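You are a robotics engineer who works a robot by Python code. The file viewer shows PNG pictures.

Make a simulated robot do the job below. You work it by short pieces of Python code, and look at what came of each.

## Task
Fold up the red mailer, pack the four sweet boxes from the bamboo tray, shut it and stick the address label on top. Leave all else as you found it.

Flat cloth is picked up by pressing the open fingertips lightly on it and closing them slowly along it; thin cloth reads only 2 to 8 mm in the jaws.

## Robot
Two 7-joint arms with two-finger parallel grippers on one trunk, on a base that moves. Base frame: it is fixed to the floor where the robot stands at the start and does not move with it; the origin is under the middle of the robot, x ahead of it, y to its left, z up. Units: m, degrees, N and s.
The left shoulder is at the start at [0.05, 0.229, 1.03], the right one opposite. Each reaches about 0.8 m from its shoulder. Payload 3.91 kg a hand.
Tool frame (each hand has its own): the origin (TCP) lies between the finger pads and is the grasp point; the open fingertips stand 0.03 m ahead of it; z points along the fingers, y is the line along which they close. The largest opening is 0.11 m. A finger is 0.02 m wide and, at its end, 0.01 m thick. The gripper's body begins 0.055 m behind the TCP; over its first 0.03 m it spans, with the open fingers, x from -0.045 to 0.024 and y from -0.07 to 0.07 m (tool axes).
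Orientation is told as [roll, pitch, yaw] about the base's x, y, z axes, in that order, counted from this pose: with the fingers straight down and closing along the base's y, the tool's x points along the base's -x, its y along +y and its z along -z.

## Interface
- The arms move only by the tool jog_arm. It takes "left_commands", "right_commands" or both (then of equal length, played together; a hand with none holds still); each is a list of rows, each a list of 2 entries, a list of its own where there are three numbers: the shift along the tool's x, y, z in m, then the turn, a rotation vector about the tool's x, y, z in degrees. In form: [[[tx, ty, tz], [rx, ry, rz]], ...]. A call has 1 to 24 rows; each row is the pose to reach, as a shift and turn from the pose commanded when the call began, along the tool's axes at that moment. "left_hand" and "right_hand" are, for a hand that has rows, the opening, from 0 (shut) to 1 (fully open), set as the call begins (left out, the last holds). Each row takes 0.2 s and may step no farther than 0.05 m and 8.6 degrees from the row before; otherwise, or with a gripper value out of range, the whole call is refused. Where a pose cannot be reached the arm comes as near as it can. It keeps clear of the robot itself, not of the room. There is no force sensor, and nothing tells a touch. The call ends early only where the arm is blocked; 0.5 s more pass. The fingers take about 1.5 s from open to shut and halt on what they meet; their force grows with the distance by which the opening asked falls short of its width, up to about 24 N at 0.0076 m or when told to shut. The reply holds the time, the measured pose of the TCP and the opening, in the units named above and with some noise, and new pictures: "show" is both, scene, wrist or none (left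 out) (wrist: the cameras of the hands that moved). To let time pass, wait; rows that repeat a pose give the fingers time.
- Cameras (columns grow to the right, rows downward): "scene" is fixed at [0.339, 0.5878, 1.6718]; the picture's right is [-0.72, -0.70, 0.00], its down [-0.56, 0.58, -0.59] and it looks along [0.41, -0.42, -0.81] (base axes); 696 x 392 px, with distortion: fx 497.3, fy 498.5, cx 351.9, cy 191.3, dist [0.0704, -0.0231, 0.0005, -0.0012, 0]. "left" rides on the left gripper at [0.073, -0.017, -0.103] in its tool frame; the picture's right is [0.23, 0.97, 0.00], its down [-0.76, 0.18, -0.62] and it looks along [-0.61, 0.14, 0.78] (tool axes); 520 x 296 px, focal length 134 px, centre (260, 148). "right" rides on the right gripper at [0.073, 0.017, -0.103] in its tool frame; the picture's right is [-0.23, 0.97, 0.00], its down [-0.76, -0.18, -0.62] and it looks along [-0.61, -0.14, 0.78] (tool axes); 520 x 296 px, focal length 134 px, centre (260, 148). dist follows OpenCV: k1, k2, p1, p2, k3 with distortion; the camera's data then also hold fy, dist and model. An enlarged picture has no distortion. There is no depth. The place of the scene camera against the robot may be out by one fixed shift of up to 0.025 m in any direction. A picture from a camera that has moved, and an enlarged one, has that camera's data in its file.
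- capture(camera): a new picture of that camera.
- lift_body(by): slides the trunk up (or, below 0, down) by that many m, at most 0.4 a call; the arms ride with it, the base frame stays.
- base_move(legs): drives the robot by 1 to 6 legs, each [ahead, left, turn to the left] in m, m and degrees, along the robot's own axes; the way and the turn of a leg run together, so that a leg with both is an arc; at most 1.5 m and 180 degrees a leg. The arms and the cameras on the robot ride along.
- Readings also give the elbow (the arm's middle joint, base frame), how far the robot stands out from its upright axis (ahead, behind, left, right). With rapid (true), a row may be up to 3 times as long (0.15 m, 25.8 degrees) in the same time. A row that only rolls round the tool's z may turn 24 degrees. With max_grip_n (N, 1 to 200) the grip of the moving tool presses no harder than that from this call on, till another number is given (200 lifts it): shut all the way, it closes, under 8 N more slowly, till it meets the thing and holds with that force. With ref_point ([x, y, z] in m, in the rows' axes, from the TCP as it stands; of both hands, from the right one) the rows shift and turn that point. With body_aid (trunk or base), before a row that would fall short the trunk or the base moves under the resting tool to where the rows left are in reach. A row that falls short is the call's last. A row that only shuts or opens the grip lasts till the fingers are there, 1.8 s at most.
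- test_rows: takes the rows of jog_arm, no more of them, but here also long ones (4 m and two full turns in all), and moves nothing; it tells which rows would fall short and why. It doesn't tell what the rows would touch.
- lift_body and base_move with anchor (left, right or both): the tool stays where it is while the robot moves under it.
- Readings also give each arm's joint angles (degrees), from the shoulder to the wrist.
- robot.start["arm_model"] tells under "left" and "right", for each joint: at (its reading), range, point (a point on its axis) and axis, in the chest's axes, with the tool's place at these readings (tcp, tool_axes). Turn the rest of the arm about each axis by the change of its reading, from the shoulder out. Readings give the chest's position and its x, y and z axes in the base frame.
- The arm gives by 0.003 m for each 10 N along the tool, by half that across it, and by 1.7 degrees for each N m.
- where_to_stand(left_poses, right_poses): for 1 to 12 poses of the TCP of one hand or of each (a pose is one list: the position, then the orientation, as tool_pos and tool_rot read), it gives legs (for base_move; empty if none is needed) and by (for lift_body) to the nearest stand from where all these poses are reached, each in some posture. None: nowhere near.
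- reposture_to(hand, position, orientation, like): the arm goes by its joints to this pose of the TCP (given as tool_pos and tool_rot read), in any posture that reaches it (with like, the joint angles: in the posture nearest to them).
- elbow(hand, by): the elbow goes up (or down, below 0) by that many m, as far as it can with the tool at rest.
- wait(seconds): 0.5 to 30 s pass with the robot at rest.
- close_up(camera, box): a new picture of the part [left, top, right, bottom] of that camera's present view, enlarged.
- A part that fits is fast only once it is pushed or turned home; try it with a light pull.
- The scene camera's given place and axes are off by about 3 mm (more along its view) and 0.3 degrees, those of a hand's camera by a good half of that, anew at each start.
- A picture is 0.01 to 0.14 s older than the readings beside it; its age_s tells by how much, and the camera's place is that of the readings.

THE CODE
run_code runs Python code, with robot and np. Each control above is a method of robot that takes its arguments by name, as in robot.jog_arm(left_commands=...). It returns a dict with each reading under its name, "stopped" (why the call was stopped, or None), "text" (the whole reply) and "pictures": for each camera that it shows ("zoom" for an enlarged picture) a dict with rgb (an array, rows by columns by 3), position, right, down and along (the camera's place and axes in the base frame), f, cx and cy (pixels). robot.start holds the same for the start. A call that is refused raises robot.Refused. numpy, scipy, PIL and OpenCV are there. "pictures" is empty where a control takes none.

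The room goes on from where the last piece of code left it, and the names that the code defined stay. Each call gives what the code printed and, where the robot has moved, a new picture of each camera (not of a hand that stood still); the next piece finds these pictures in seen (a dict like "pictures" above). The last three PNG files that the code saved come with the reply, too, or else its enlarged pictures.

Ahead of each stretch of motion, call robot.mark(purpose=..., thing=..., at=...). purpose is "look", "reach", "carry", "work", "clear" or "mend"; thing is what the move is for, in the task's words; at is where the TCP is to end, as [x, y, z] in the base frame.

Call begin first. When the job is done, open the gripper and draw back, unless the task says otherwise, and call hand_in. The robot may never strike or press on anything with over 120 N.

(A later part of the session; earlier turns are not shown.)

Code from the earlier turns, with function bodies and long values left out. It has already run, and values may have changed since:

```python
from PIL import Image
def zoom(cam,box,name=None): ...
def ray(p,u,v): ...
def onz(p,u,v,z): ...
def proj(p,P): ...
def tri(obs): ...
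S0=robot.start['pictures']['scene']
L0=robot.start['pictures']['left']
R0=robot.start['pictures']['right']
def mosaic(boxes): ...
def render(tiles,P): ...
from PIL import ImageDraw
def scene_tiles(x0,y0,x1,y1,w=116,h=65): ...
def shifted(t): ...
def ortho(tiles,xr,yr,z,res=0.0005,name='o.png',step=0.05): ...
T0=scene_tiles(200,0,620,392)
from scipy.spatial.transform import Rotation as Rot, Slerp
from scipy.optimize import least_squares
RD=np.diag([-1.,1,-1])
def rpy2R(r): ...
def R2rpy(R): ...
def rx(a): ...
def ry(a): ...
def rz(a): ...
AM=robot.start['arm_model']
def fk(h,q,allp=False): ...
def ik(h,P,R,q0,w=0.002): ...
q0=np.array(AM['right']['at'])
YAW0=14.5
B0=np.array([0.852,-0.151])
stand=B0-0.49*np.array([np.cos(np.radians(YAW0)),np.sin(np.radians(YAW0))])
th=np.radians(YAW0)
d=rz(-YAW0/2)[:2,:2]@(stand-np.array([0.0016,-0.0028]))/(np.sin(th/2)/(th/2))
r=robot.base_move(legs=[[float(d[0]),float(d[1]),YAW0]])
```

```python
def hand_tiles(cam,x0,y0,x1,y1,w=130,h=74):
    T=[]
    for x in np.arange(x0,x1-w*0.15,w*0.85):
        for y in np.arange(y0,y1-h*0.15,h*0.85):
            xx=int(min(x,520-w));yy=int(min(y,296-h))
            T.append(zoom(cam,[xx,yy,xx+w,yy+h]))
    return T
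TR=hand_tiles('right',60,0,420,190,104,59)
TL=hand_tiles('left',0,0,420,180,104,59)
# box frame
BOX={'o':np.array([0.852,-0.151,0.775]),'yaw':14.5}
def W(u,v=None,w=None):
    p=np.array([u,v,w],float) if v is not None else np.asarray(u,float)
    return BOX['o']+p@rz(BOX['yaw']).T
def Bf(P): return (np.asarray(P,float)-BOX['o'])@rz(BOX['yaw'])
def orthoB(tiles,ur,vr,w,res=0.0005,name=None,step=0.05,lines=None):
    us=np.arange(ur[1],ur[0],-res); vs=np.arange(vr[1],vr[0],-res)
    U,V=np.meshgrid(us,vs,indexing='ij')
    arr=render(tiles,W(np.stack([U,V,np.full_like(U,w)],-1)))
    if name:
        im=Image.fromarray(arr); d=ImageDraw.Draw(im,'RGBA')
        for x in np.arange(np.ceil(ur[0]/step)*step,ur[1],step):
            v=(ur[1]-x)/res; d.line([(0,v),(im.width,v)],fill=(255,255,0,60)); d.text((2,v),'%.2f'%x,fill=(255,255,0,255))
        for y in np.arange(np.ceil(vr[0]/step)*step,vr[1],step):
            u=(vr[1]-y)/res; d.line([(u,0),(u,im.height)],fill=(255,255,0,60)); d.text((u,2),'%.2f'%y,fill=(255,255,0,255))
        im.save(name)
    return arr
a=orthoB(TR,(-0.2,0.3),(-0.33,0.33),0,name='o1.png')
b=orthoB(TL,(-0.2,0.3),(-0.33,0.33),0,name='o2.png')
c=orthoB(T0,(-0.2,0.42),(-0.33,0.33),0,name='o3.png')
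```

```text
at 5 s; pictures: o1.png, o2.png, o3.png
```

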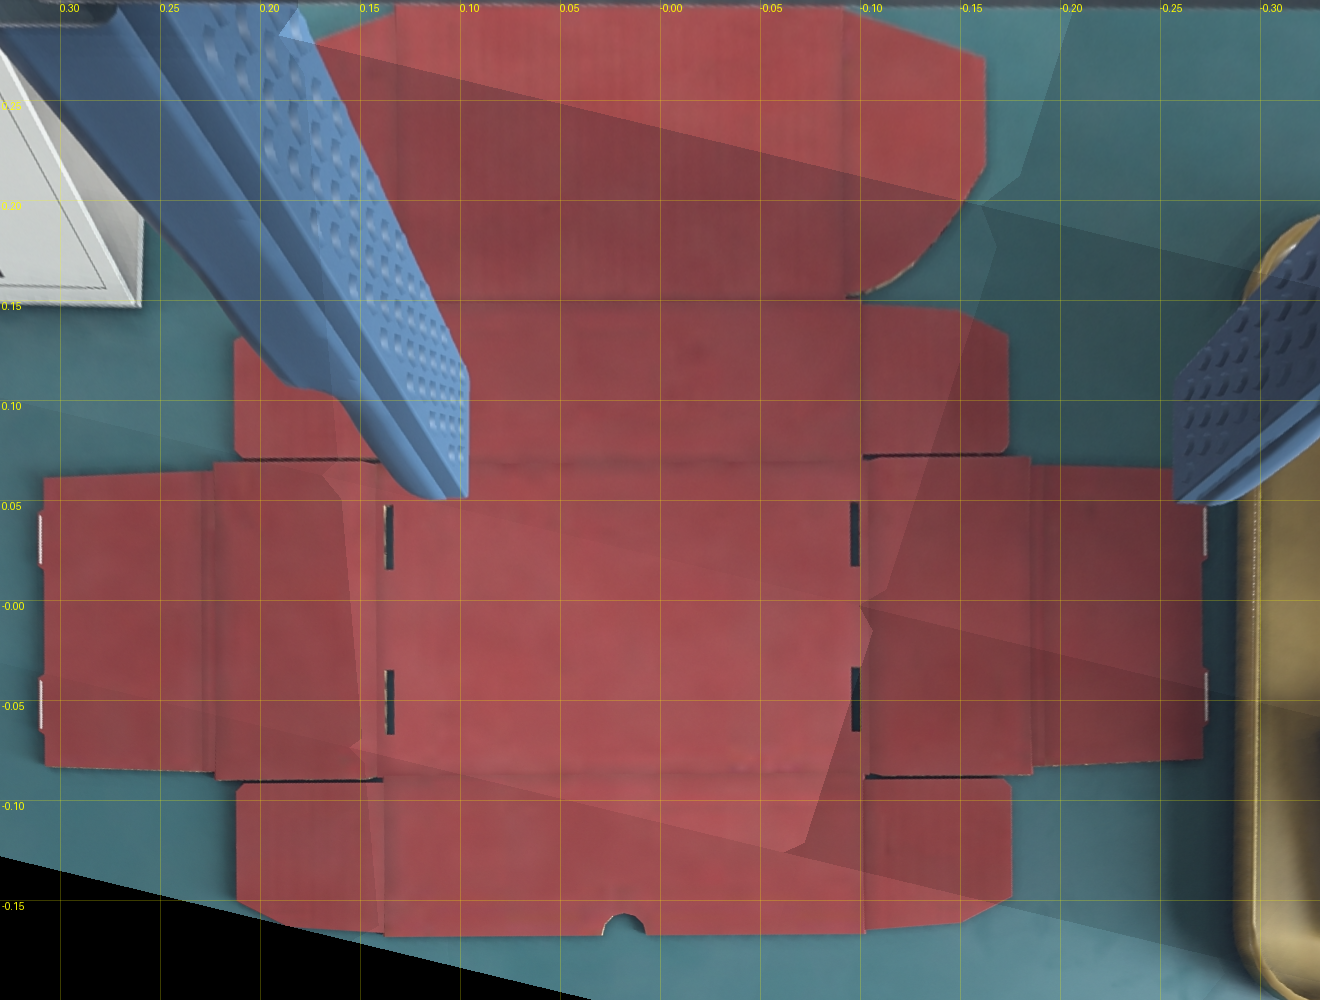

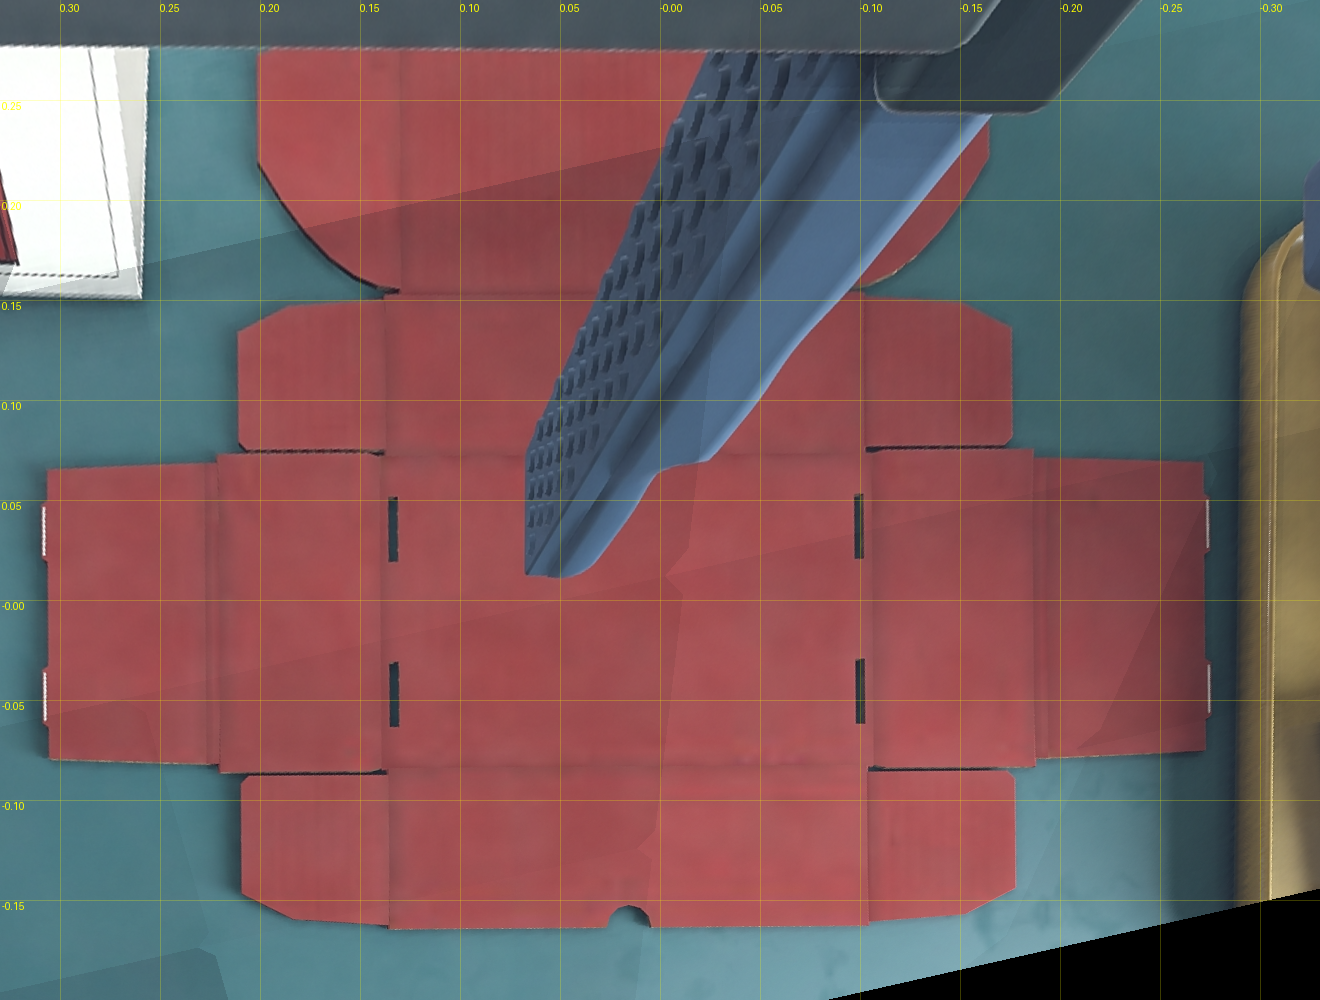

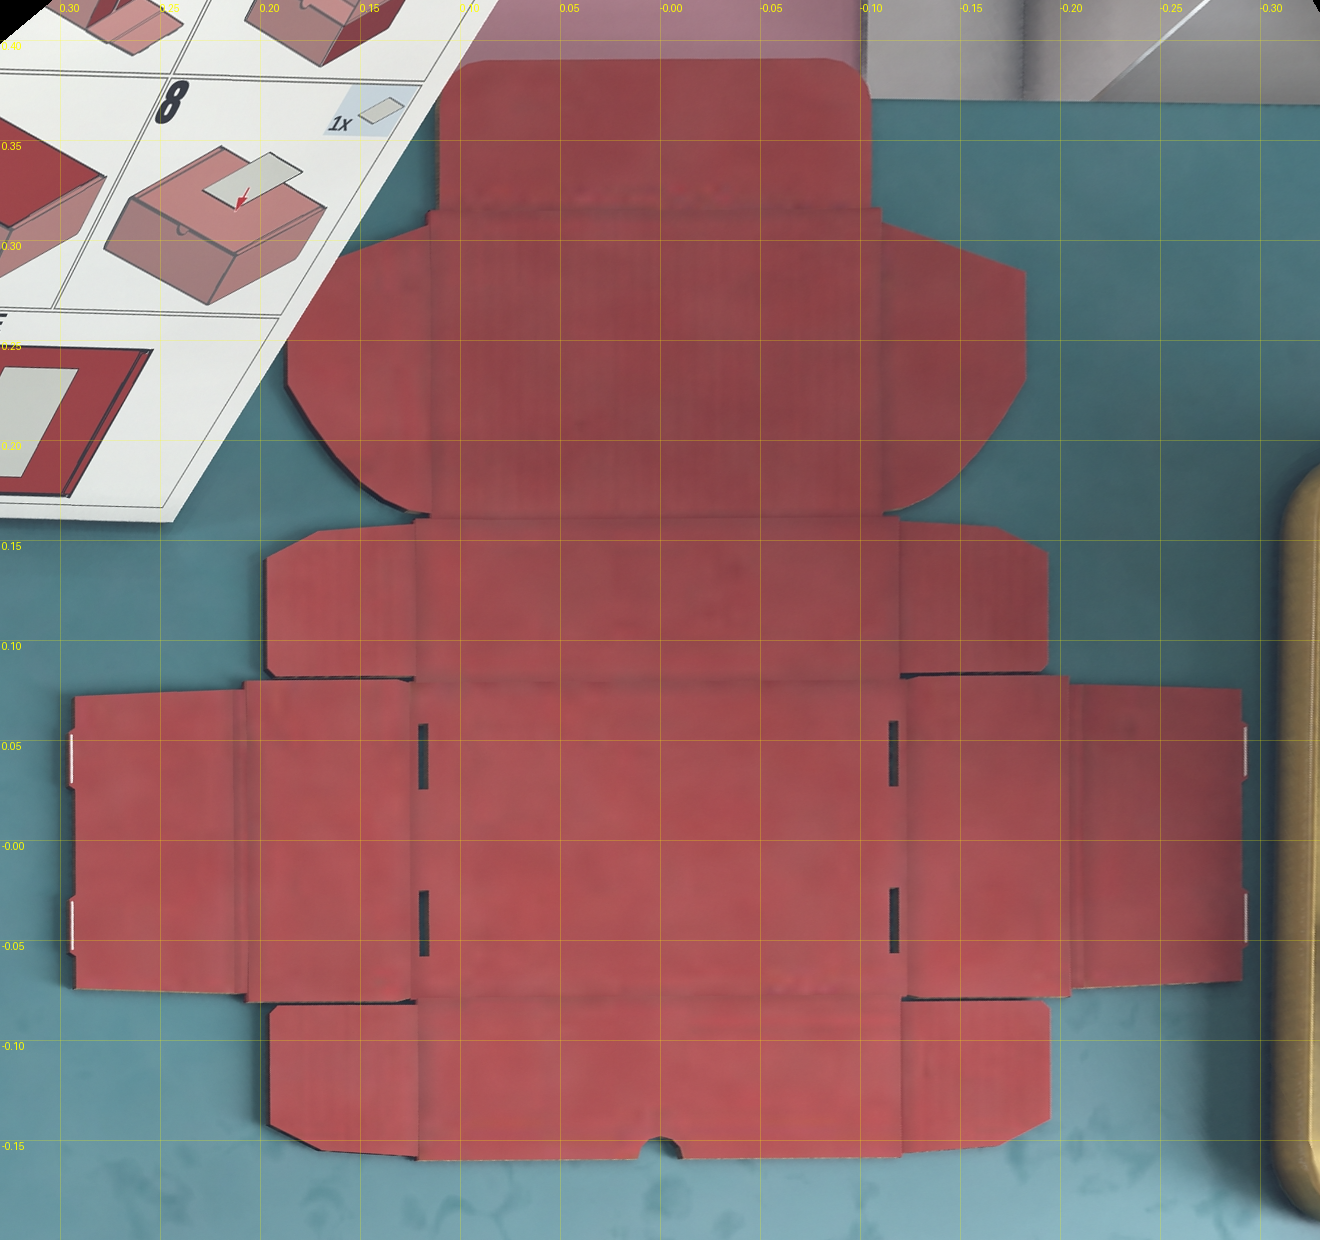

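```python
BOX['o']=W(-0.007,0.018,0.0); BOX['o'][2]=0.773; BOX['yaw']=14.85   # w=0 is the table top (estimate)
print(BOX)
def ori(yaw,fwd=0,left=0): return rz(BOX['yaw'])@ry(-fwd)@rx(left)@rz(yaw)@RD
TIP=np.array([0,0,0.03])
def pose(pt,R,tp=TIP): return (W(pt)-R@np.asarray(tp,float),R)
CMD={}; LAST={}
def meas(h,r=None):
    r=r or LAST['r']; return np.array(r[h+'_tool_pos']),rpy2R(r[h+'_tool_rot'])
def sync(*hs):
    for h in hs or ('left','right'): CMD[h]=meas(h)
LAST['r']=r; sync()
def rang(A,B): return np.degrees(np.linalg.norm(Rot.from_matrix(A.T@B).as_rotvec()))
def lerp(a,b,s):
    return (a[0]+(b[0]-a[0])*s, a[1]@Rot.from_rotvec(Rot.from_matrix(a[1].T@b[1]).as_rotvec()*s).as_matrix())
def chaikin(pts,k=2,cut=0.25):
    for _ in range(k):
        if len(pts)<3: break
        out=[pts[0]]
        for i in range(len(pts)-1):
            if i>0: out.append(lerp(pts[i],pts[i+1],cut))
            if i<len(pts)-2: out.append(lerp(pts[i],pts[i+1],1-cut))
        out.append(pts[-1]); pts=out
    return pts
def plen(pts,step,rstep): return np.r_[0,np.cumsum([max(np.linalg.norm(b[0]-a[0])/step,rang(a[1],b[1])/rstep,1e-6) for a,b in zip(pts,pts[1:])])]
def resample(pts,n,step,rstep,ease=True):
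    c=plen(pts,step,rstep); wts=np.ones(n)
    if ease and n>=4: wts[0]=0.6; wts[-1]=0.45
    s=np.cumsum(wts)/wts.sum()*c[-1]; out=[]
    for x in s:
        i=min(np.searchsorted(c,x,side='right')-1,len(pts)-2)
        out.append(lerp(pts[i],pts[i+1],min(1,(x-c[i])/(c[i+1]-c[i]))))
    return out
def rows_of(base,ps):
    P0,R0_=base
    return [[[float(x) for x in R0_.T@(P-P0)],[float(x) for x in np.degrees(Rot.from_matrix(R0_.T@R).as_rotvec())]] for P,R in ps]
def plan(L=None,R=None,step=0.04,rstep=8.0,smooth=True,n=None):
    paths={}
    for h,wp in (('left',L),('right',R)):
        if wp:
            pts=[CMD[h]]+list(wp)
            paths[h]=chaikin(pts) if smooth else pts
    m=max(plen(p,step,rstep)[-1] for p in paths.values())
    n=n or max(1,int(np.ceil(m+(0.95 if m>2.05 else 0))))
    return {h:resample(p,n,step,rstep) for h,p in paths.items()}
def test(pl):
    n=len(next(iter(pl.values()))); idx=sorted(set(np.linspace(0,n-1,min(n,24)).round().astype(int)))
    t=robot.test_rows(**{h+'_commands':rows_of(CMD[h],[ps[i] for i in idx]) for h,ps in pl.items()})
    print(n,'rows:',t['text']); return t
def status(hs=('left','right')):
    r=LAST['r']
    for h in hs:
        P,R=meas(h)
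        print(h,'tip',Bf(P+R@TIP),'err(mm)',((P-CMD[h][0])@rz(BOX['yaw'])*1000).round(1),'rot err %.1f'%rang(R,CMD[h][1]),'gap',r[h+'_finger_gap'],'q',np.round(r[h+'_joint angles']).astype(int).tolist())
def run(pl,lh=None,rh=None,quiet=False,**kw):
    n=len(next(iter(pl.values()))); k=int(np.ceil(n/24)); cuts=np.linspace(0,n,k+1).round().astype(int)
    for a,b in zip(cuts,cuts[1:]):
        args={h+'_commands':rows_of(CMD[h],ps[a:b]) for h,ps in pl.items()}
        if lh is not None and 'left' in pl: args['left_hand']=float(np.clip(lh/0.11,0,1))
        if rh is not None and 'right' in pl: args['right_hand']=float(np.clip(rh/0.11,0,1))
        r=robot.jog_arm(**args,**kw); LAST['r']=r
        if r['stopped']:
            print('STOPPED:',r['stopped']); print(r['text']); sync(*pl.keys()); status(); raise RuntimeError('stopped')
        for h,ps in pl.items(): CMD[h]=ps[b-1]
    if not quiet: print('t',r['time_s']); status(pl.keys())
    return r
def go(L=None,R=None,lh=None,rh=None,step=0.04,rstep=8.0,smooth=True,n=None,**kw):
    return run(plan(L,R,step,rstep,smooth,n),lh,rh,**kw)
def mark(purpose,thing,p): robot.mark(purpose=purpose,thing=thing,at=[round(float(x),4) for x in p[0]])
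status()
GA=0.05
PADn=np.array([0,-GA/2,0.03])
Lh=pose([0.012,0.045,0.018],ori(0))
Rp=pose([-0.170,-0.07,0.018],ori(-90,fwd=5),PADn)
pl=plan(L=[pose([0.012,0.06,0.10],ori(0)),Lh],R=[pose([-0.170,-0.085,0.10],ori(-90,fwd=5),PADn),Rp])
t=test(pl)
```

```text
{'o': array([ 0.8407, -0.1353,  0.773 ]), 'yaw': 14.85}
left tip [-0.1091  0.1867  0.2868] err(mm) [0. 0. 0.] rot err 0.0 gap 0.1099 q [98, 48, -65, 115, -71, 115, -108]
right tip [-0.0653 -0.0608  0.2832] err(mm) [0. 0. 0.] rot err 0.0 gap 0.1099 q [120, 22, -96, 95, -62, 93, -108]
14 rows: every row is in reach
at 5 s; pictures: scene
```

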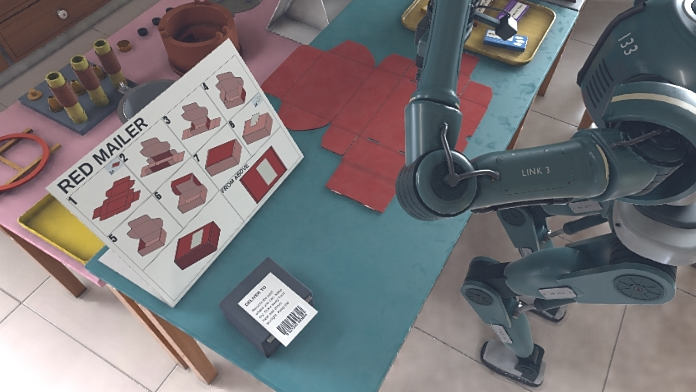

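```python
mark('reach','red mailer (front wall)',Rp)
run(pl,rh=GA)
TR1=hand_tiles('right',100,0,420,200,130,74)
TL1=hand_tiles('left',0,0,460,200,130,74)
a=orthoB(TR1,(-0.2,0.1),(-0.2,0.2),0.003,res=0.0004,name='o1.png')
b=orthoB(TL1,(-0.2,0.1),(-0.2,0.3),0.003,res=0.0004,name='o2.png')
```

```text
t 8.2
left tip [0.013  0.0452 0.0181] err(mm) [1.1 0.2 0.1] rot err 0.3 gap 0.1099 q [81, 20, -95, 83, -98, 81, -115]
right tip [-0.1462 -0.0702  0.0251] err(mm) [-1.1 -0.3  4.9] rot err 0.2 gap 0.0507 q [108, 17, -126, 123, -98, 56, 13]
at 8 s; pictures: scene, right, left, o1.png, o2.png
```

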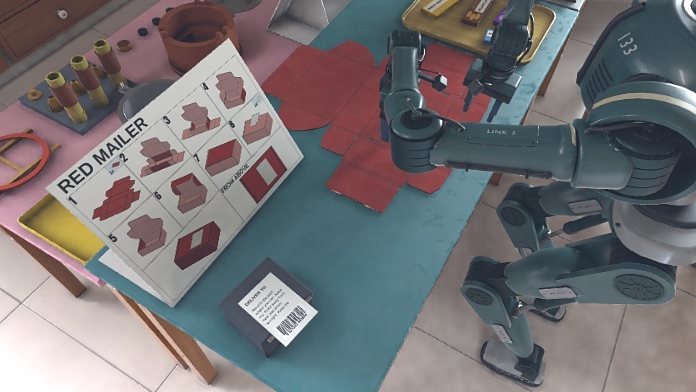

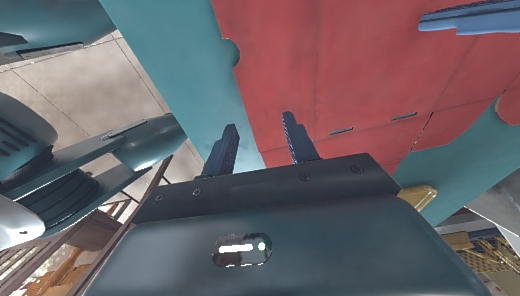

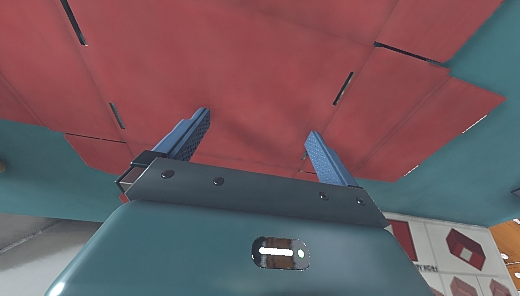

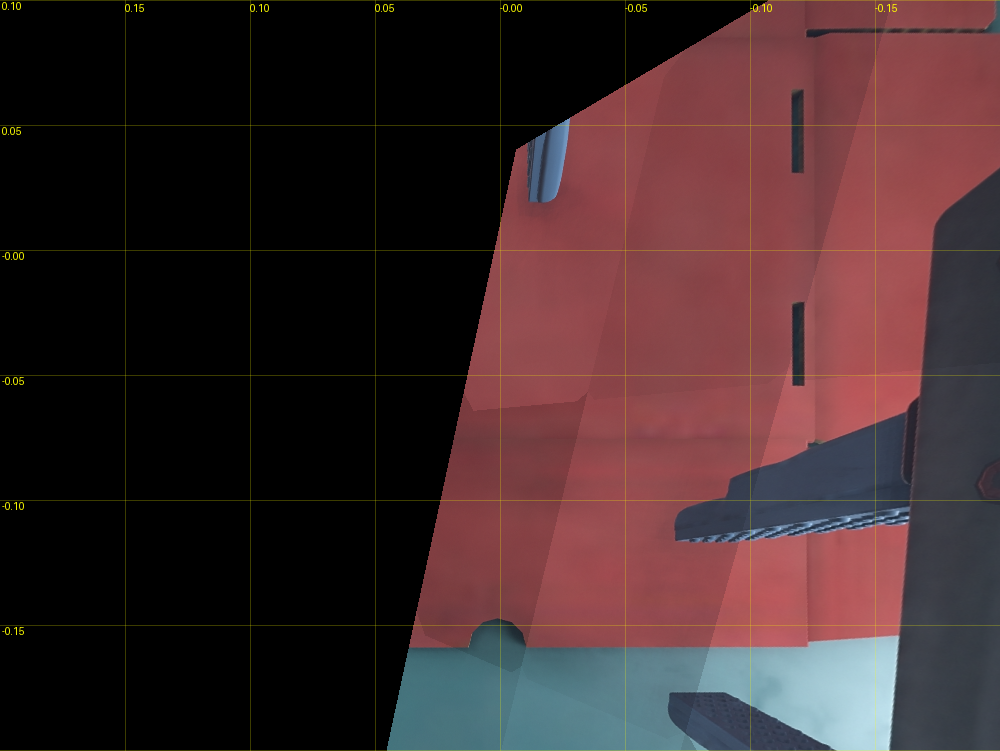

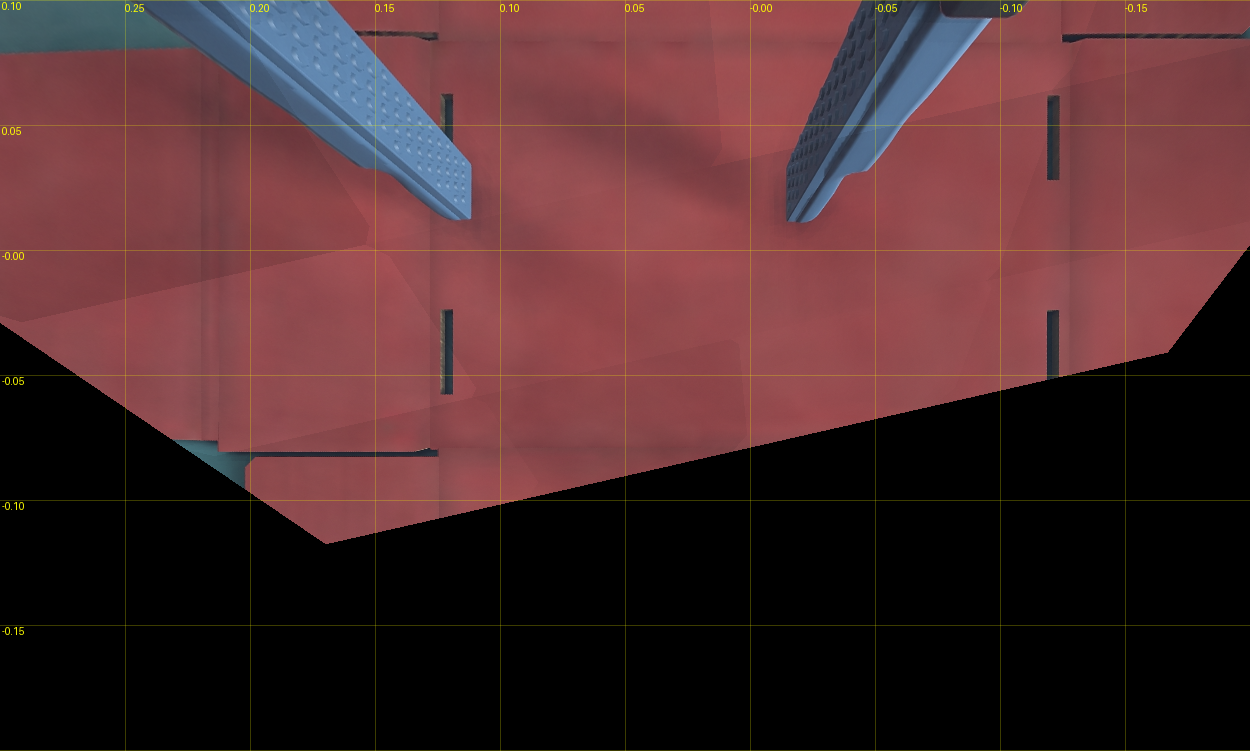

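```python
print(LAST['r']['text'])
c=robot.capture(camera='right'); print(c.keys()); print(c['text'])
print(TR1[0]['position'],TR1[-1]['position'],np.std([t['position'] for t in TR1],0))
OLD={'o':np.array([0.852,-0.151,0.775]),'yaw':14.5}
def o2w(box,px,um,vm,res,w): return box['o']+rz(box['yaw'])@np.array([um-px[1]*res,vm-px[0]*res,w])
def avgcam(T):
    return {k:np.mean([t[k] for t in T],0) for k in ('position','right','down','along')}
views=[]
def addview(h,T,feats,box,um,vm,res,w):
    c=avgcam(T); A=np.stack([c['right'],c['down'],c['along']],1); A=Rot.from_matrix(A).as_matrix()
    obs={}
    for k,px in feats.items():
        q=(o2w(box,px,um,vm,res,w)-c['position'])@A; obs[k]=q/np.linalg.norm(q)
    views.append((h,c['position'],A,obs))
addview(1,TR,dict(LF=(389,537),LN=(389.5,702),RF=(855,534),RN=(856,699),N=(624,913),FR=(866,934),FL=(385,937)),OLD,0.3,0.33,0.0005,0)
addview(0,TL,dict(LF=(393,529),LN=(394,694),RF=(859,526),RN=(860.5,691),N=(629,905),FR=(868,926),FL=(389,929)),OLD,0.3,0.33,0.0005,0)
addview(1,TR1,dict(RF=(798,131),RN=(798.5,344),N=(498,618),FR=(808,647)),BOX,0.1,0.2,0.0004,0.003)
addview(0,TL1,dict(LN=(447,352),RF=(1053,138),LF=(447,136.5),RN=(1053,352.5)),BOX,0.1,0.3,0.0004,0.003)
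def feats_of(x):
    su,sv,nu,fu,fv=x
    return dict(LF=(su,sv),LN=(-su,sv),RF=(su,-sv),RN=(-su,-sv),N=(-nu,0),FR=(-fu,-fv),FL=(-fu,fv))
def resid(x,zfix=None):
    o=x[:3];yaw=x[3];F=feats_of(x[4:9]);out=[]
    for h,pos,A,obs in views:
        dp=x[9+6*h:12+6*h];dr=x[12+6*h:15+6*h]
        A2=A@Rot.from_rotvec(dr).as_matrix();p2=pos+A@dp
        for k,d in obs.items():
            q=(o+rz(yaw)@np.array([*F[k],0])-p2)@A2; n=np.linalg.norm(q)
            out+=list((q/n-d)*n/0.0005)
    for h in (0,1): out+=list(x[9+6*h:12+6*h]/0.0015)+list(x[12+6*h:15+6*h]/np.radians(0.2))
    if zfix: out.append((o[2]-zfix)/0.0003)
    return np.array(out)
x0=np.r_[BOX['o'],14.85,0.041,0.116,0.148,0.159,0.12,np.zeros(12)]
s=least_squares(resid,x0,x_scale=0.001); print(s.x,np.sqrt(np.mean(s.fun**2)),np.sqrt(np.diag(np.linalg.inv(s.jac.T@s.jac)))[:4])
```

```text
time_s: 8.2
left_tool_pos: [0.8418, -0.0883, 0.8211]
left_tool_rot: [0.1, 0.2, 14.6]
left_finger_gap: 0.1099
left_joint angles: [80.7, 19.9, -94.7, 83.2, -97.7, 81.4, -115.3]
left_elbow: [0.6379, 0.1239, 1.0574]
right_tool_pos: [0.7149, -0.2414, 0.828]
right_tool_rot: [5.0, 0.1, -75.0]
right_finger_gap: 0.0507
right_joint angles: [107.5, 16.8, -126.4, 122.7, -97.7, 55.9, 13.4]
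right_elbow: [0.7872, -0.4776, 1.1853]
left joints allow a turn about the tool's z of: [50.0, -290.0]
right joints allow a turn about the tool's z of: [160.0, -180.0]
trunk travel left (down, up): [-0.329, 0.174]
robot x, y, heading: [0.3798, -0.2678, 14.0]
stands out: [0.536, 0.295, 0.378, 0.37]
chest position: [0.3811, -0.2654, 1.1091]
chest axes: [[0.9701, 0.2428, 0.0001], [-0.2428, 0.9701, -0.0001], [-0.0002, 0.0001, 1.0]]
dict_keys(['stopped', 'text', 'taken', 'pictures'])
taken
[ 0.7044 -0.1679  0.9315] [ 0.7044 -0.1679  0.9315] [0. 0. 0.]
[ 0.8381 -0.1363  0.7846 14.8859  0.0404  0.1141  0.1443  0.1554  0.1175
 -0.0007 -0.0013 -0.0007 -0.0003 -0.003  -0.0025 -0.      0.0008  0.0003
 -0.0031  0.0008  0.001 ] 0.2954764351033938 [0.0005 0.0005 0.0012 0.1371]
at 8 s; pictures: none, as the robot has not moved
```

```python
CAL={'left':s.x[9:15].copy(),'right':s.x[15:21].copy()}
def corr(t,h):
    t=dict(t);A=Rot.from_matrix(np.stack([t['right'],t['down'],t['along']],1)).as_matrix()
    t['position']=np.array(t['position'])+A@CAL[h][:3];A=A@Rot.from_rotvec(CAL[h][3:]).as_matrix()
    t['right'],t['down'],t['along']=A.T; return t
BOX['o']=np.array([0.8381,-0.1363,0.7816]);BOX['yaw']=14.9
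sync()
Lh=pose([0.014,0.045,0.0],ori(0))
Rp=pose([-0.163,-0.07,0.004],ori(-90,fwd=5),PADn)
mark('work','red mailer (hold floor panel)',Lh)
go(L=[Lh],R=[Rp],n=3)
```

```text
t 9.2
left tip [0.015  0.0428 0.0021] err(mm) [ 0.9 -2.2  2.1] rot err 0.3 gap 0.1099 q [80, 20, -95, 84, -99, 80, -114]
right tip [-0.1367 -0.0702  0.003 ] err(mm) [ 1.4 -0.2 -3.2] rot err 0.1 gap 0.0507 q [106, 17, -127, 121, -99, 55, 13]
at 9 s; pictures: scene, right, left
```

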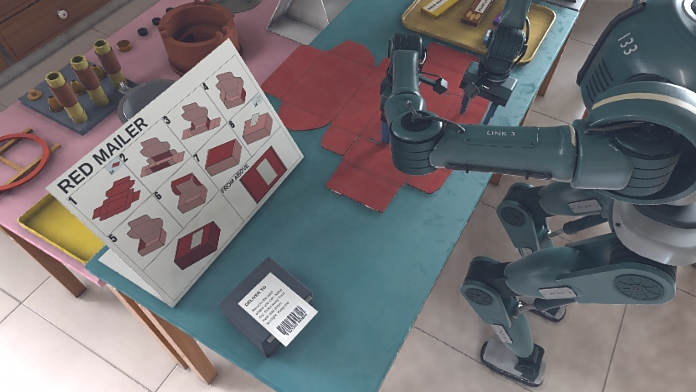

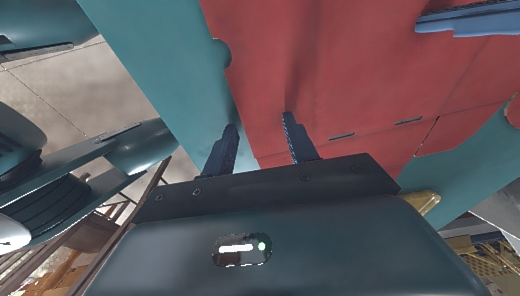

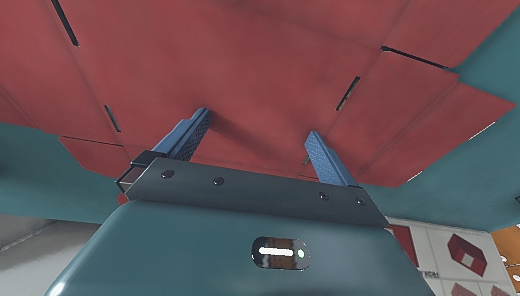

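```python
CMD['right']=(CMD['right'][0]+rz(14.85)@np.array([0.0011,0.0003,-0.0049]),CMD['right'][1])
CMD['left']=(CMD['left'][0]+rz(14.85)@np.array([-0.0005,-0.0002,-0.0001]),CMD['left'][1])
UF=-0.0765;LP=0.079
def padA(th,delta,t,drop=0.0):
    a=np.radians(th);r_=LP-delta
    return pose([UF-r_*np.cos(a),-0.07,0.0008+r_*np.sin(a)-drop],ori(-90,fwd=t),PADn)
ps=[padA(0,-0.003,5),padA(0,0.0,5),padA(0,0.0015,5),padA(1,0.002,5),padA(3,0.002,5),padA(7,0.002,6),padA(12,0.002,7),padA(18,0.002,9),padA(24,0.002,11),padA(28,0.002,13)]
Lh=pose([0.014,0.045,-0.0015],ori(0))
mark('work','red mailer (front wall)',ps[-1])
run({'left':[Lh]*len(ps),'right':ps})
z=zoom('right',[170,0,400,180],'z1.png')
```

```text
t 11.5
left tip [0.0146 0.0426 0.002 ] err(mm) [ 0.5 -2.4  3.5] rot err 0.2 gap 0.1099 q [80, 20, -95, 83, -99, 80, -114]
right tip [-0.1205 -0.0702  0.0438] err(mm) [-0.4 -0.2  1.2] rot err 0.2 gap 0.0507 q [112, 17, -125, 125, -103, 59, 18]
at 12 s; pictures: scene, right, z1.png
```

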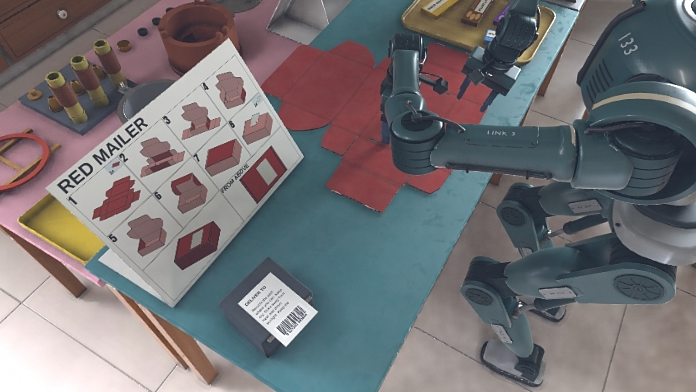

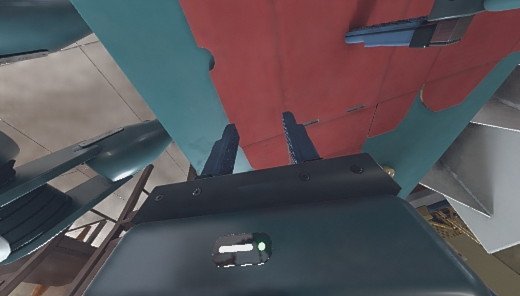

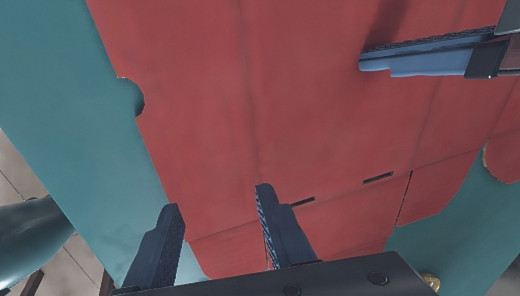

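```python
def HT(h,x0=0,y0=0,x1=520,y1=200,w=130,hh=74): return [corr(t,h) for t in hand_tiles(h,x0,y0,x1,y1,w,hh)]
TR2=HT('right',100,0,460,200); TL2=HT('left',0,0,460,200)
a=orthoB(TR2,(-0.2,0.1),(-0.2,0.1),0.003,res=0.0003,name='o1.png',step=0.02)
b=orthoB(TL2,(-0.12,0.1),(-0.2,0.3),0.003,res=0.0004,name='o2.png',step=0.02)
z=zoom('scene',[410,90,500,200],'z1.png')
```

```text
at 12 s; pictures: o1.png, o2.png, z1.png
```

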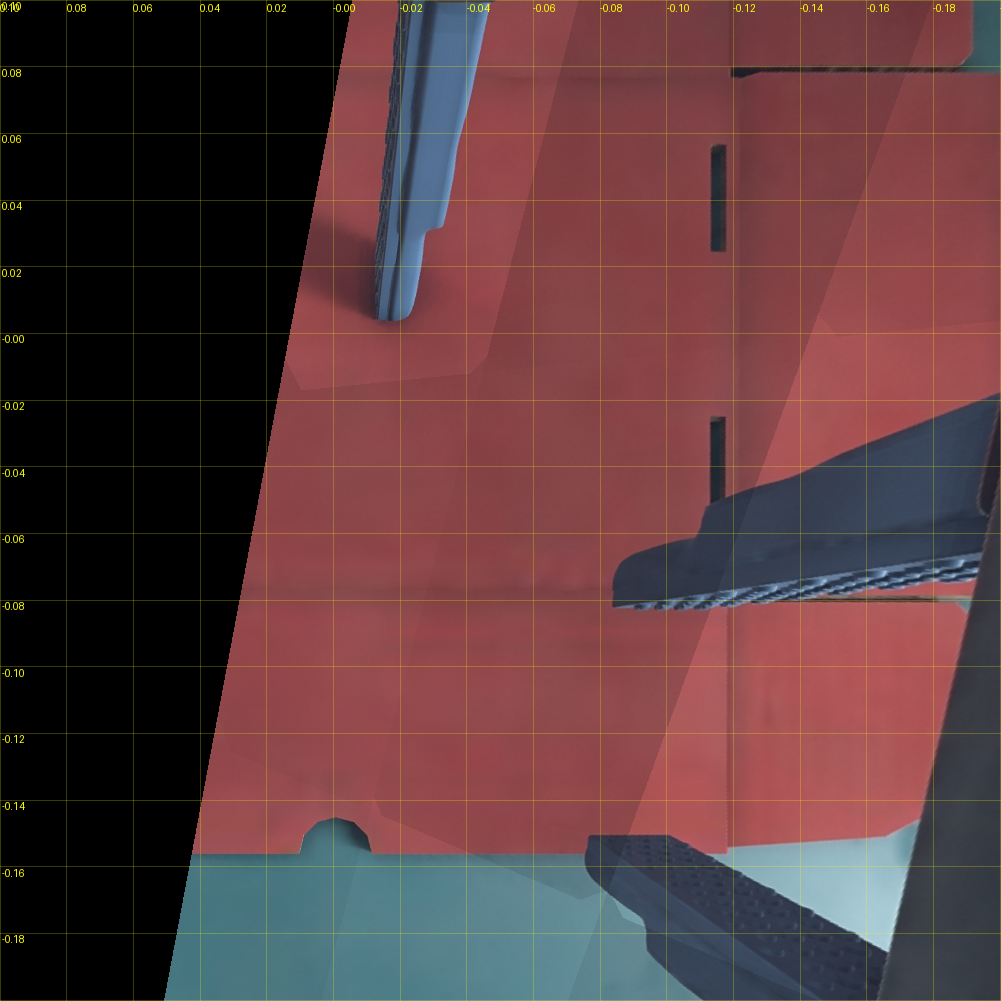

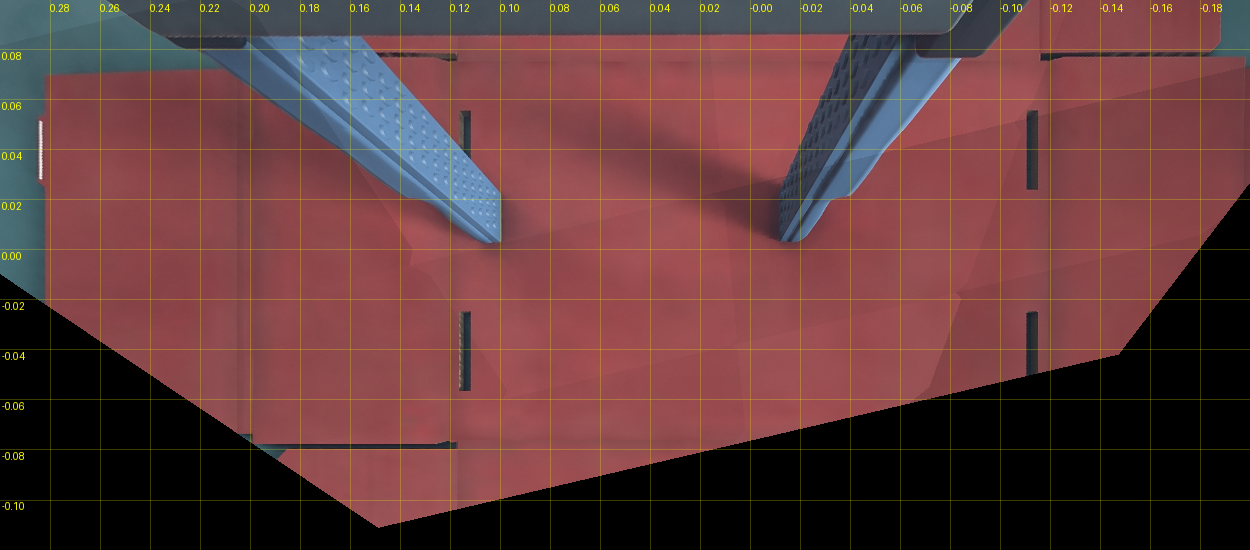

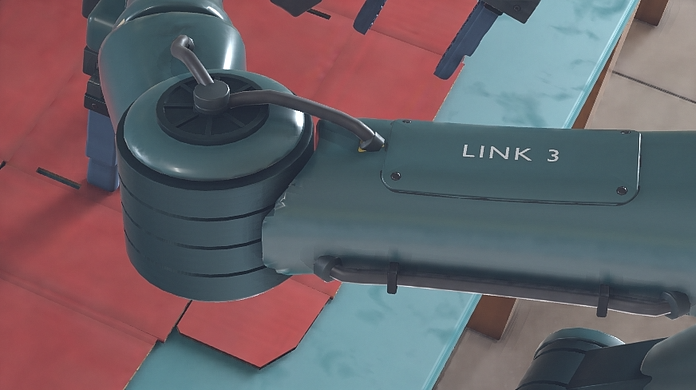

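```python
ps=[padA(0,-0.006,4.5,drop=-0.02),padA(0,-0.005,4.5,drop=-0.004),padA(0,-0.004,4.5,drop=0.0005),padA(0,-0.001,4.5,drop=0.0008),padA(0,0.002,4.5,drop=0.0008),padA(0,0.004,4.5,drop=0.0008),padA(0,0.004,4.5,drop=0.0008)]
ps=[lerp(CMD['right'],ps[0],0.6)]+ps
mark('mend','red mailer (front wall)',ps[-1])
run({'right':ps}); status(['left'])
z=zoom('right',[195,100,282,150],'z1.png')
TR2=HT('right',100,0,460,200)
a=orthoB(TR2,(-0.18,0.0),(-0.14,0.04),0.003,res=0.0002,name='o1.png',step=0.02)
```

```text
t 13.2
right tip [-0.1255 -0.0712  0.0018] err(mm) [ 1.3 -1.1 -0.2] rot err 0.5 gap 0.0509 q [106, 17, -127, 118, -96, 55, 9]
left tip [0.0151 0.0424 0.002 ] err(mm) [ 0.9 -2.6  3.5] rot err 0.4 gap 0.1099 q [80, 20, -95, 83, -99, 80, -114]
at 13 s; pictures: scene, right, z1.png, o1.png
```

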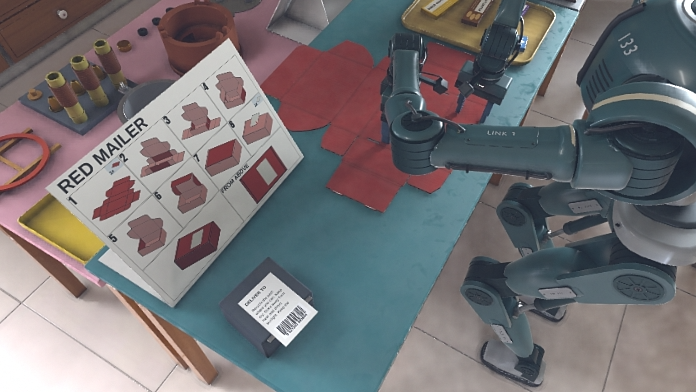

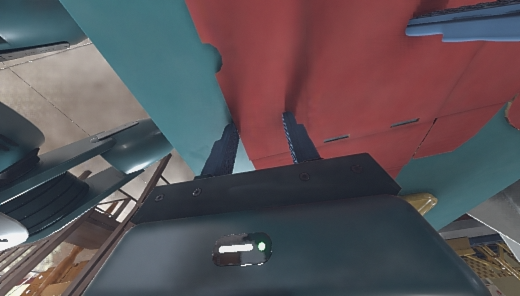

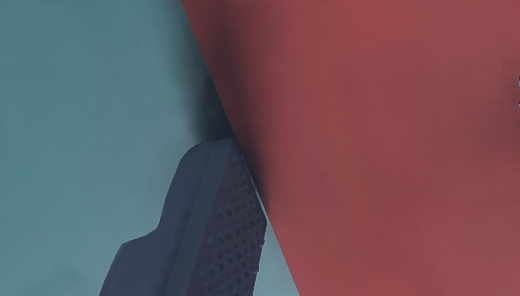

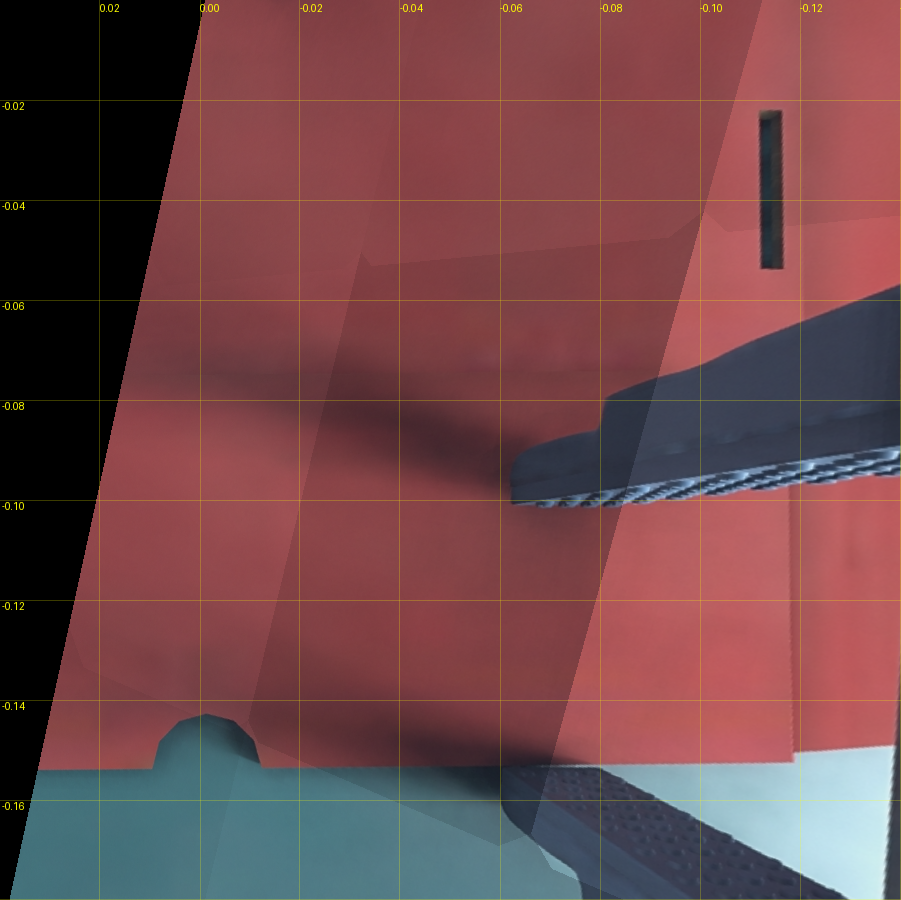

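```python
TL3=HT('left',0,0,460,200)
b2=orthoB(TL2,(-0.10,0.09),(-0.2,0.3),0.003,res=0.0004)
b3=orthoB(TL3,(-0.10,0.09),(-0.2,0.3),0.003,res=0.0004)
g2=b2[...,0];g3=b3[...,0]
Image.fromarray(np.stack([g2,g3,g3],-1)).save('o1.png')
print(TL2[0]['position'],TL3[0]['position'])
z=zoom('left',[165,90,252,140],'z1.png')
z=zoom('right',[390,0,477,50],'z2.png')
```

```text
[ 0.7727 -0.1269  0.9148] [ 0.7729 -0.1269  0.915 ]
at 13 s; pictures: o1.png, z1.png, z2.png
```

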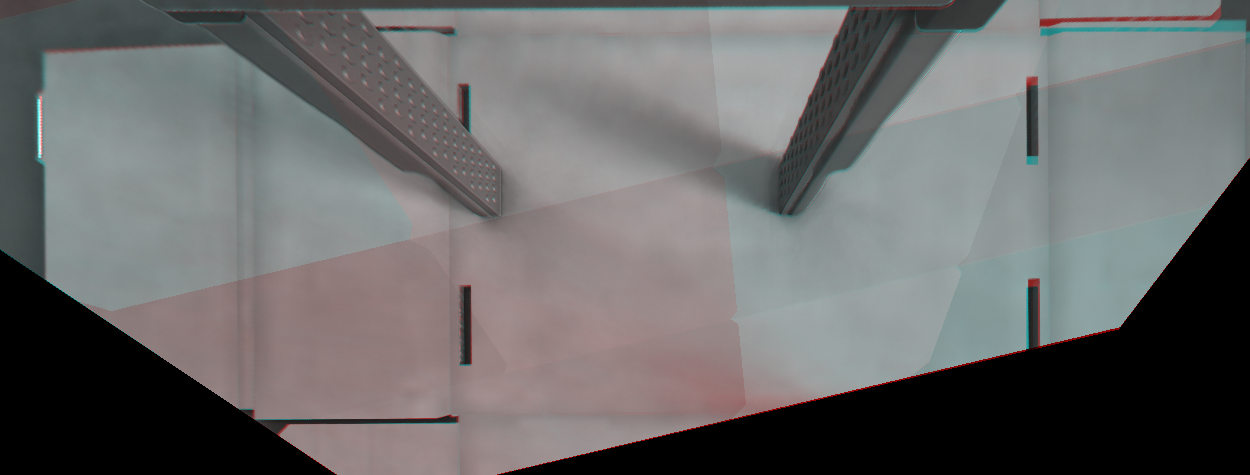

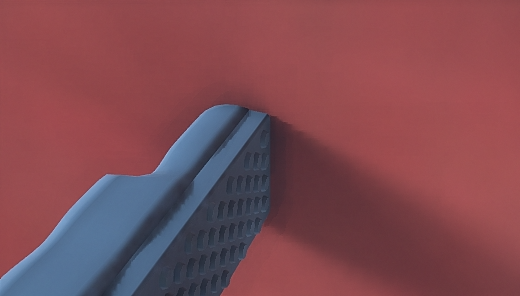

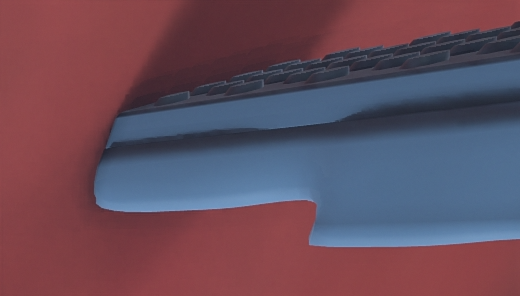

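```python
Lh=pose([0.014,0.045,-0.0022],ori(0,left=0.6))
ps=[padA(0,0.0045,4.5,drop=0.0006),padA(1.5,0.0055,4.5),padA(4,0.0065,4.5),padA(7,0.0072,5),padA(10,0.0075,5.5)]
mark('work','red mailer (front wall)',ps[-1])
run({'left':[Lh]*len(ps),'right':ps})
z=zoom('right',[170,30,330,170],'z1.png')
z=zoom('scene',[430,80,520,150],'z2.png')
```

```text
t 14.5
left tip [0.0158 0.043  0.0014] err(mm) [ 1.8 -1.7  3.6] rot err 0.6 gap 0.1095 q [80, 20, -95, 83, -98, 81, -114]
right tip [-0.121  -0.073   0.0172] err(mm) [ 1.1 -2.8  1.6] rot err 0.5 gap 0.0505 q [107, 18, -126, 119, -95, 57, 8]
at 15 s; pictures: scene, right, z1.png, z2.png
```

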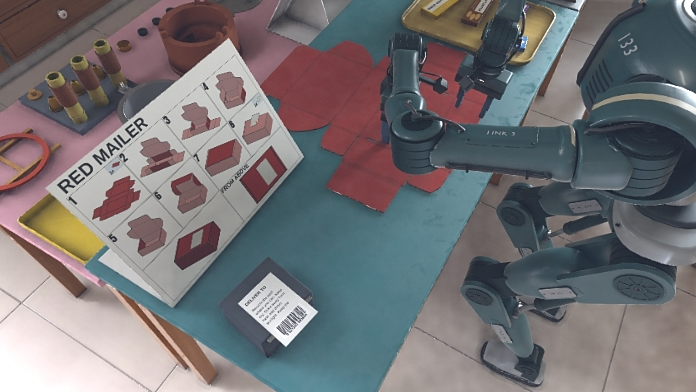

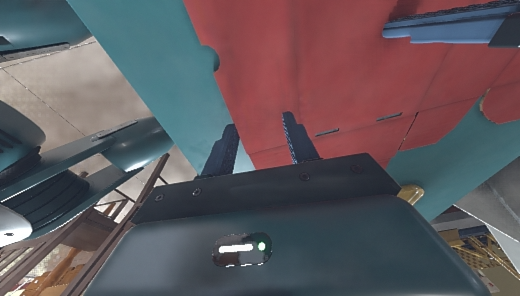

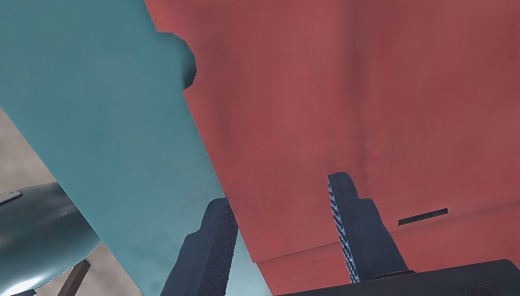

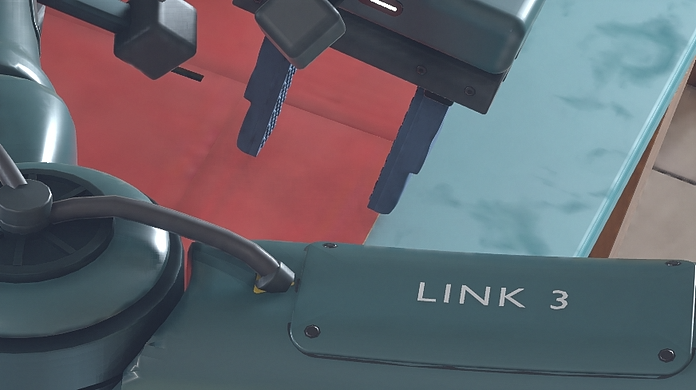

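```python
DIM=dict(uf=0.0768,H=0.079,ve=0.1178,ear=0.072,vs=0.120,Hs=0.0805,rim=0.0068,inn=0.077,lid=0.153,vl=0.1093,wing=0.0705,tuck=0.0735)
ANG=dict(front=10,back=0,eFL=0,eFR=0,eBL=0,eBR=0,sL=0,sR=0,rL=0,rR=0,iL=0,iR=0,lid=0,wL=0,wR=0,tuck=0)
def child(F,o,R): return (F[0]+F[1]@np.array(o,float),F[1]@R)
def frames(A=None):
    A={**ANG,**(A or {})};D=DIM;F={}
    F['base']=(np.array([0,0,0.0015]),np.eye(3))
    # local axes of each panel: x away from its crease, y along it, z the inner face's normal
    def hinge(P,o,az,a): return child(P,o,rz(az)@ry(-a))
    F['front']=hinge(F['base'],[-D['uf'],0,0],180,A['front'])
    F['back']=hinge(F['base'],[D['uf'],0,0],0,A['back'])
    F['eFL']=hinge(F['front'],[0,-D['ve'],0],-90,A['eFL']);F['eFR']=hinge(F['front'],[0,D['ve'],0],90,A['eFR'])
    F['eBL']=hinge(F['back'],[0,D['ve'],0],90,A['eBL']);F['eBR']=hinge(F['back'],[0,-D['ve'],0],-90,A['eBR'])
    for s_,sg in (('L',1),('R',-1)):
        F['s'+s_]=hinge(F['base'],[0,sg*D['vs'],0],90*sg,A['s'+s_])
        F['r'+s_]=hinge(F['s'+s_],[D['Hs'],0,0],0,A['r'+s_])
        F['i'+s_]=hinge(F['r'+s_],[D['rim'],0,0],0,A['i'+s_])
    F['lid']=hinge(F['back'],[D['H'],0,0],0,A['lid'])
    F['wL']=hinge(F['lid'],[0,D['vl'],0],90,A['wL']);F['wR']=hinge(F['lid'],[0,-D['vl'],0],-90,A['wR'])
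    F['tuck']=hinge(F['lid'],[D['lid'],0,0],0,A['tuck'])
    return F
def polys():
    D=DIM;rect=lambda l,w:[(0,-w),(l,-w),(l,w),(0,w)]
    ear=[(0,0.002),(0.068,0.002),(0.072,0.006),(0.072,0.060),(0.047,0.073),(0,0.077)]
    wing=[(0,0.001),(0.012,0.003),(0.035,0.018),(0.055,0.041),(0.0705,0.066),(0.0705,0.121),(0,0.146)]
    fl=lambda p,s_:[(a,s_*b) for a,b in p]
    P={'base':[(-D['uf'],-D['vs']),(D['uf'],-D['vs']),(D['uf'],D['vs']),(-D['uf'],D['vs'])],'front':rect(D['H'],D['ve']),'back':rect(D['H'],D['ve']),
       'eFL':fl(ear,1),'eFR':fl(ear,-1),'eBL':fl(ear,-1),'eBR':fl(ear,1),'lid':rect(D['lid'],D['vl']),'wL':fl(wing,-1),'wR':fl(wing,1),
       'tuck':[(0,-0.106),(0.056,-0.106),(0.068,-0.101),(0.0735,-0.088),(0.0735,0.088),(0.068,0.101),(0.056,0.106),(0,0.106)]}
    for s_ in 'LR':
        P['s'+s_]=rect(D['Hs'],0.078);P['r'+s_]=rect(D['rim'],0.074);P['i'+s_]=[(0,-0.074),(D['inn'],-0.071),(D['inn'],0.071),(0,0.074)]
    return P
def pp(name,x,y,z=0,A=None):
    F=frames(A)[name]; return F[0]+F[1]@np.array([x,y,z])
def overlay(t,A=None,name=None,scale=1,only=None):
    F=frames(A);im=Image.fromarray(t['rgb'])
    if scale!=1: im=im.resize((int(im.width*scale),int(im.height*scale)),Image.BICUBIC)
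    d=ImageDraw.Draw(im,'RGBA')
    PL=polys()
    items=[(k,p) for k,p in PL.items() if not only or k in only]
    items+=[('base',[(a+su*0.0404,b+sv*0.114) for a,b in [(-.0157,-.0022),(.0157,-.0022),(.0157,.0022),(-.0157,.0022)]]) for su in(1,-1) for sv in(1,-1)]
    for k,p in items:
        Q=W(np.array([F[k][0]+F[k][1]@np.array([a,b,0.0015 if k=='base' else 0]) for a,b in p+[p[0]]]))
        for a,b in zip(Q,Q[1:]):
            S=a+(b-a)*np.linspace(0,1,12)[:,None]; ok=(S-t['position'])@t['along']>0.02
            if ok.sum()>1: d.line([tuple(q) for q in (proj(t,S[ok])+0.5)*scale-0.5],fill=(0,255,0,170),width=1)
    if name: im.save(name)
    return im
def view(h,scale=2.5,x0=0,y0=0,x1=520,y1=215):
    "sharp picture of a hand camera, put together from enlarged parts"
    T=HT(h,x0,y0,x1,y1,int(520/scale),int(296/scale)); c=T[0]; f=134.3*scale
    t=dict(position=c['position'],right=c['right'],down=c['down'],along=c['along'],f=f,cx=(260-x0)*scale,cy=(148-y0)*scale)
    uu,vv=np.meshgrid(np.arange(int((x1-x0)*scale)),np.arange(int((y1-y0)*scale)))
    P=t['position']+t['along']+((uu-t['cx'])/f)[...,None]*t['right']+((vv-t['cy'])/f)[...,None]*t['down']
    t['rgb']=render(T,P); return t
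SH=W(0,0,0.003)-(np.array([0.339,0.5878,1.6718])+(np.array([0.852,-0.151,0.775])-np.array([0.339,0.5878,1.6718]))*0.980)
print('scene shift',SH)
def sview(box): return shifted(zoom('scene',box))
vl=view('left');vr=view('right');vs_=sview([250,20,510,220])
overlay(vl,name='o1.png');overlay(vr,name='o2.png');overlay(vs_,name='o3.png',scale=1.8)
```

```text
scene shift [-0.0036 -0.0001 -0.0083]
at 15 s; pictures: o1.png, o2.png, o3.png
```

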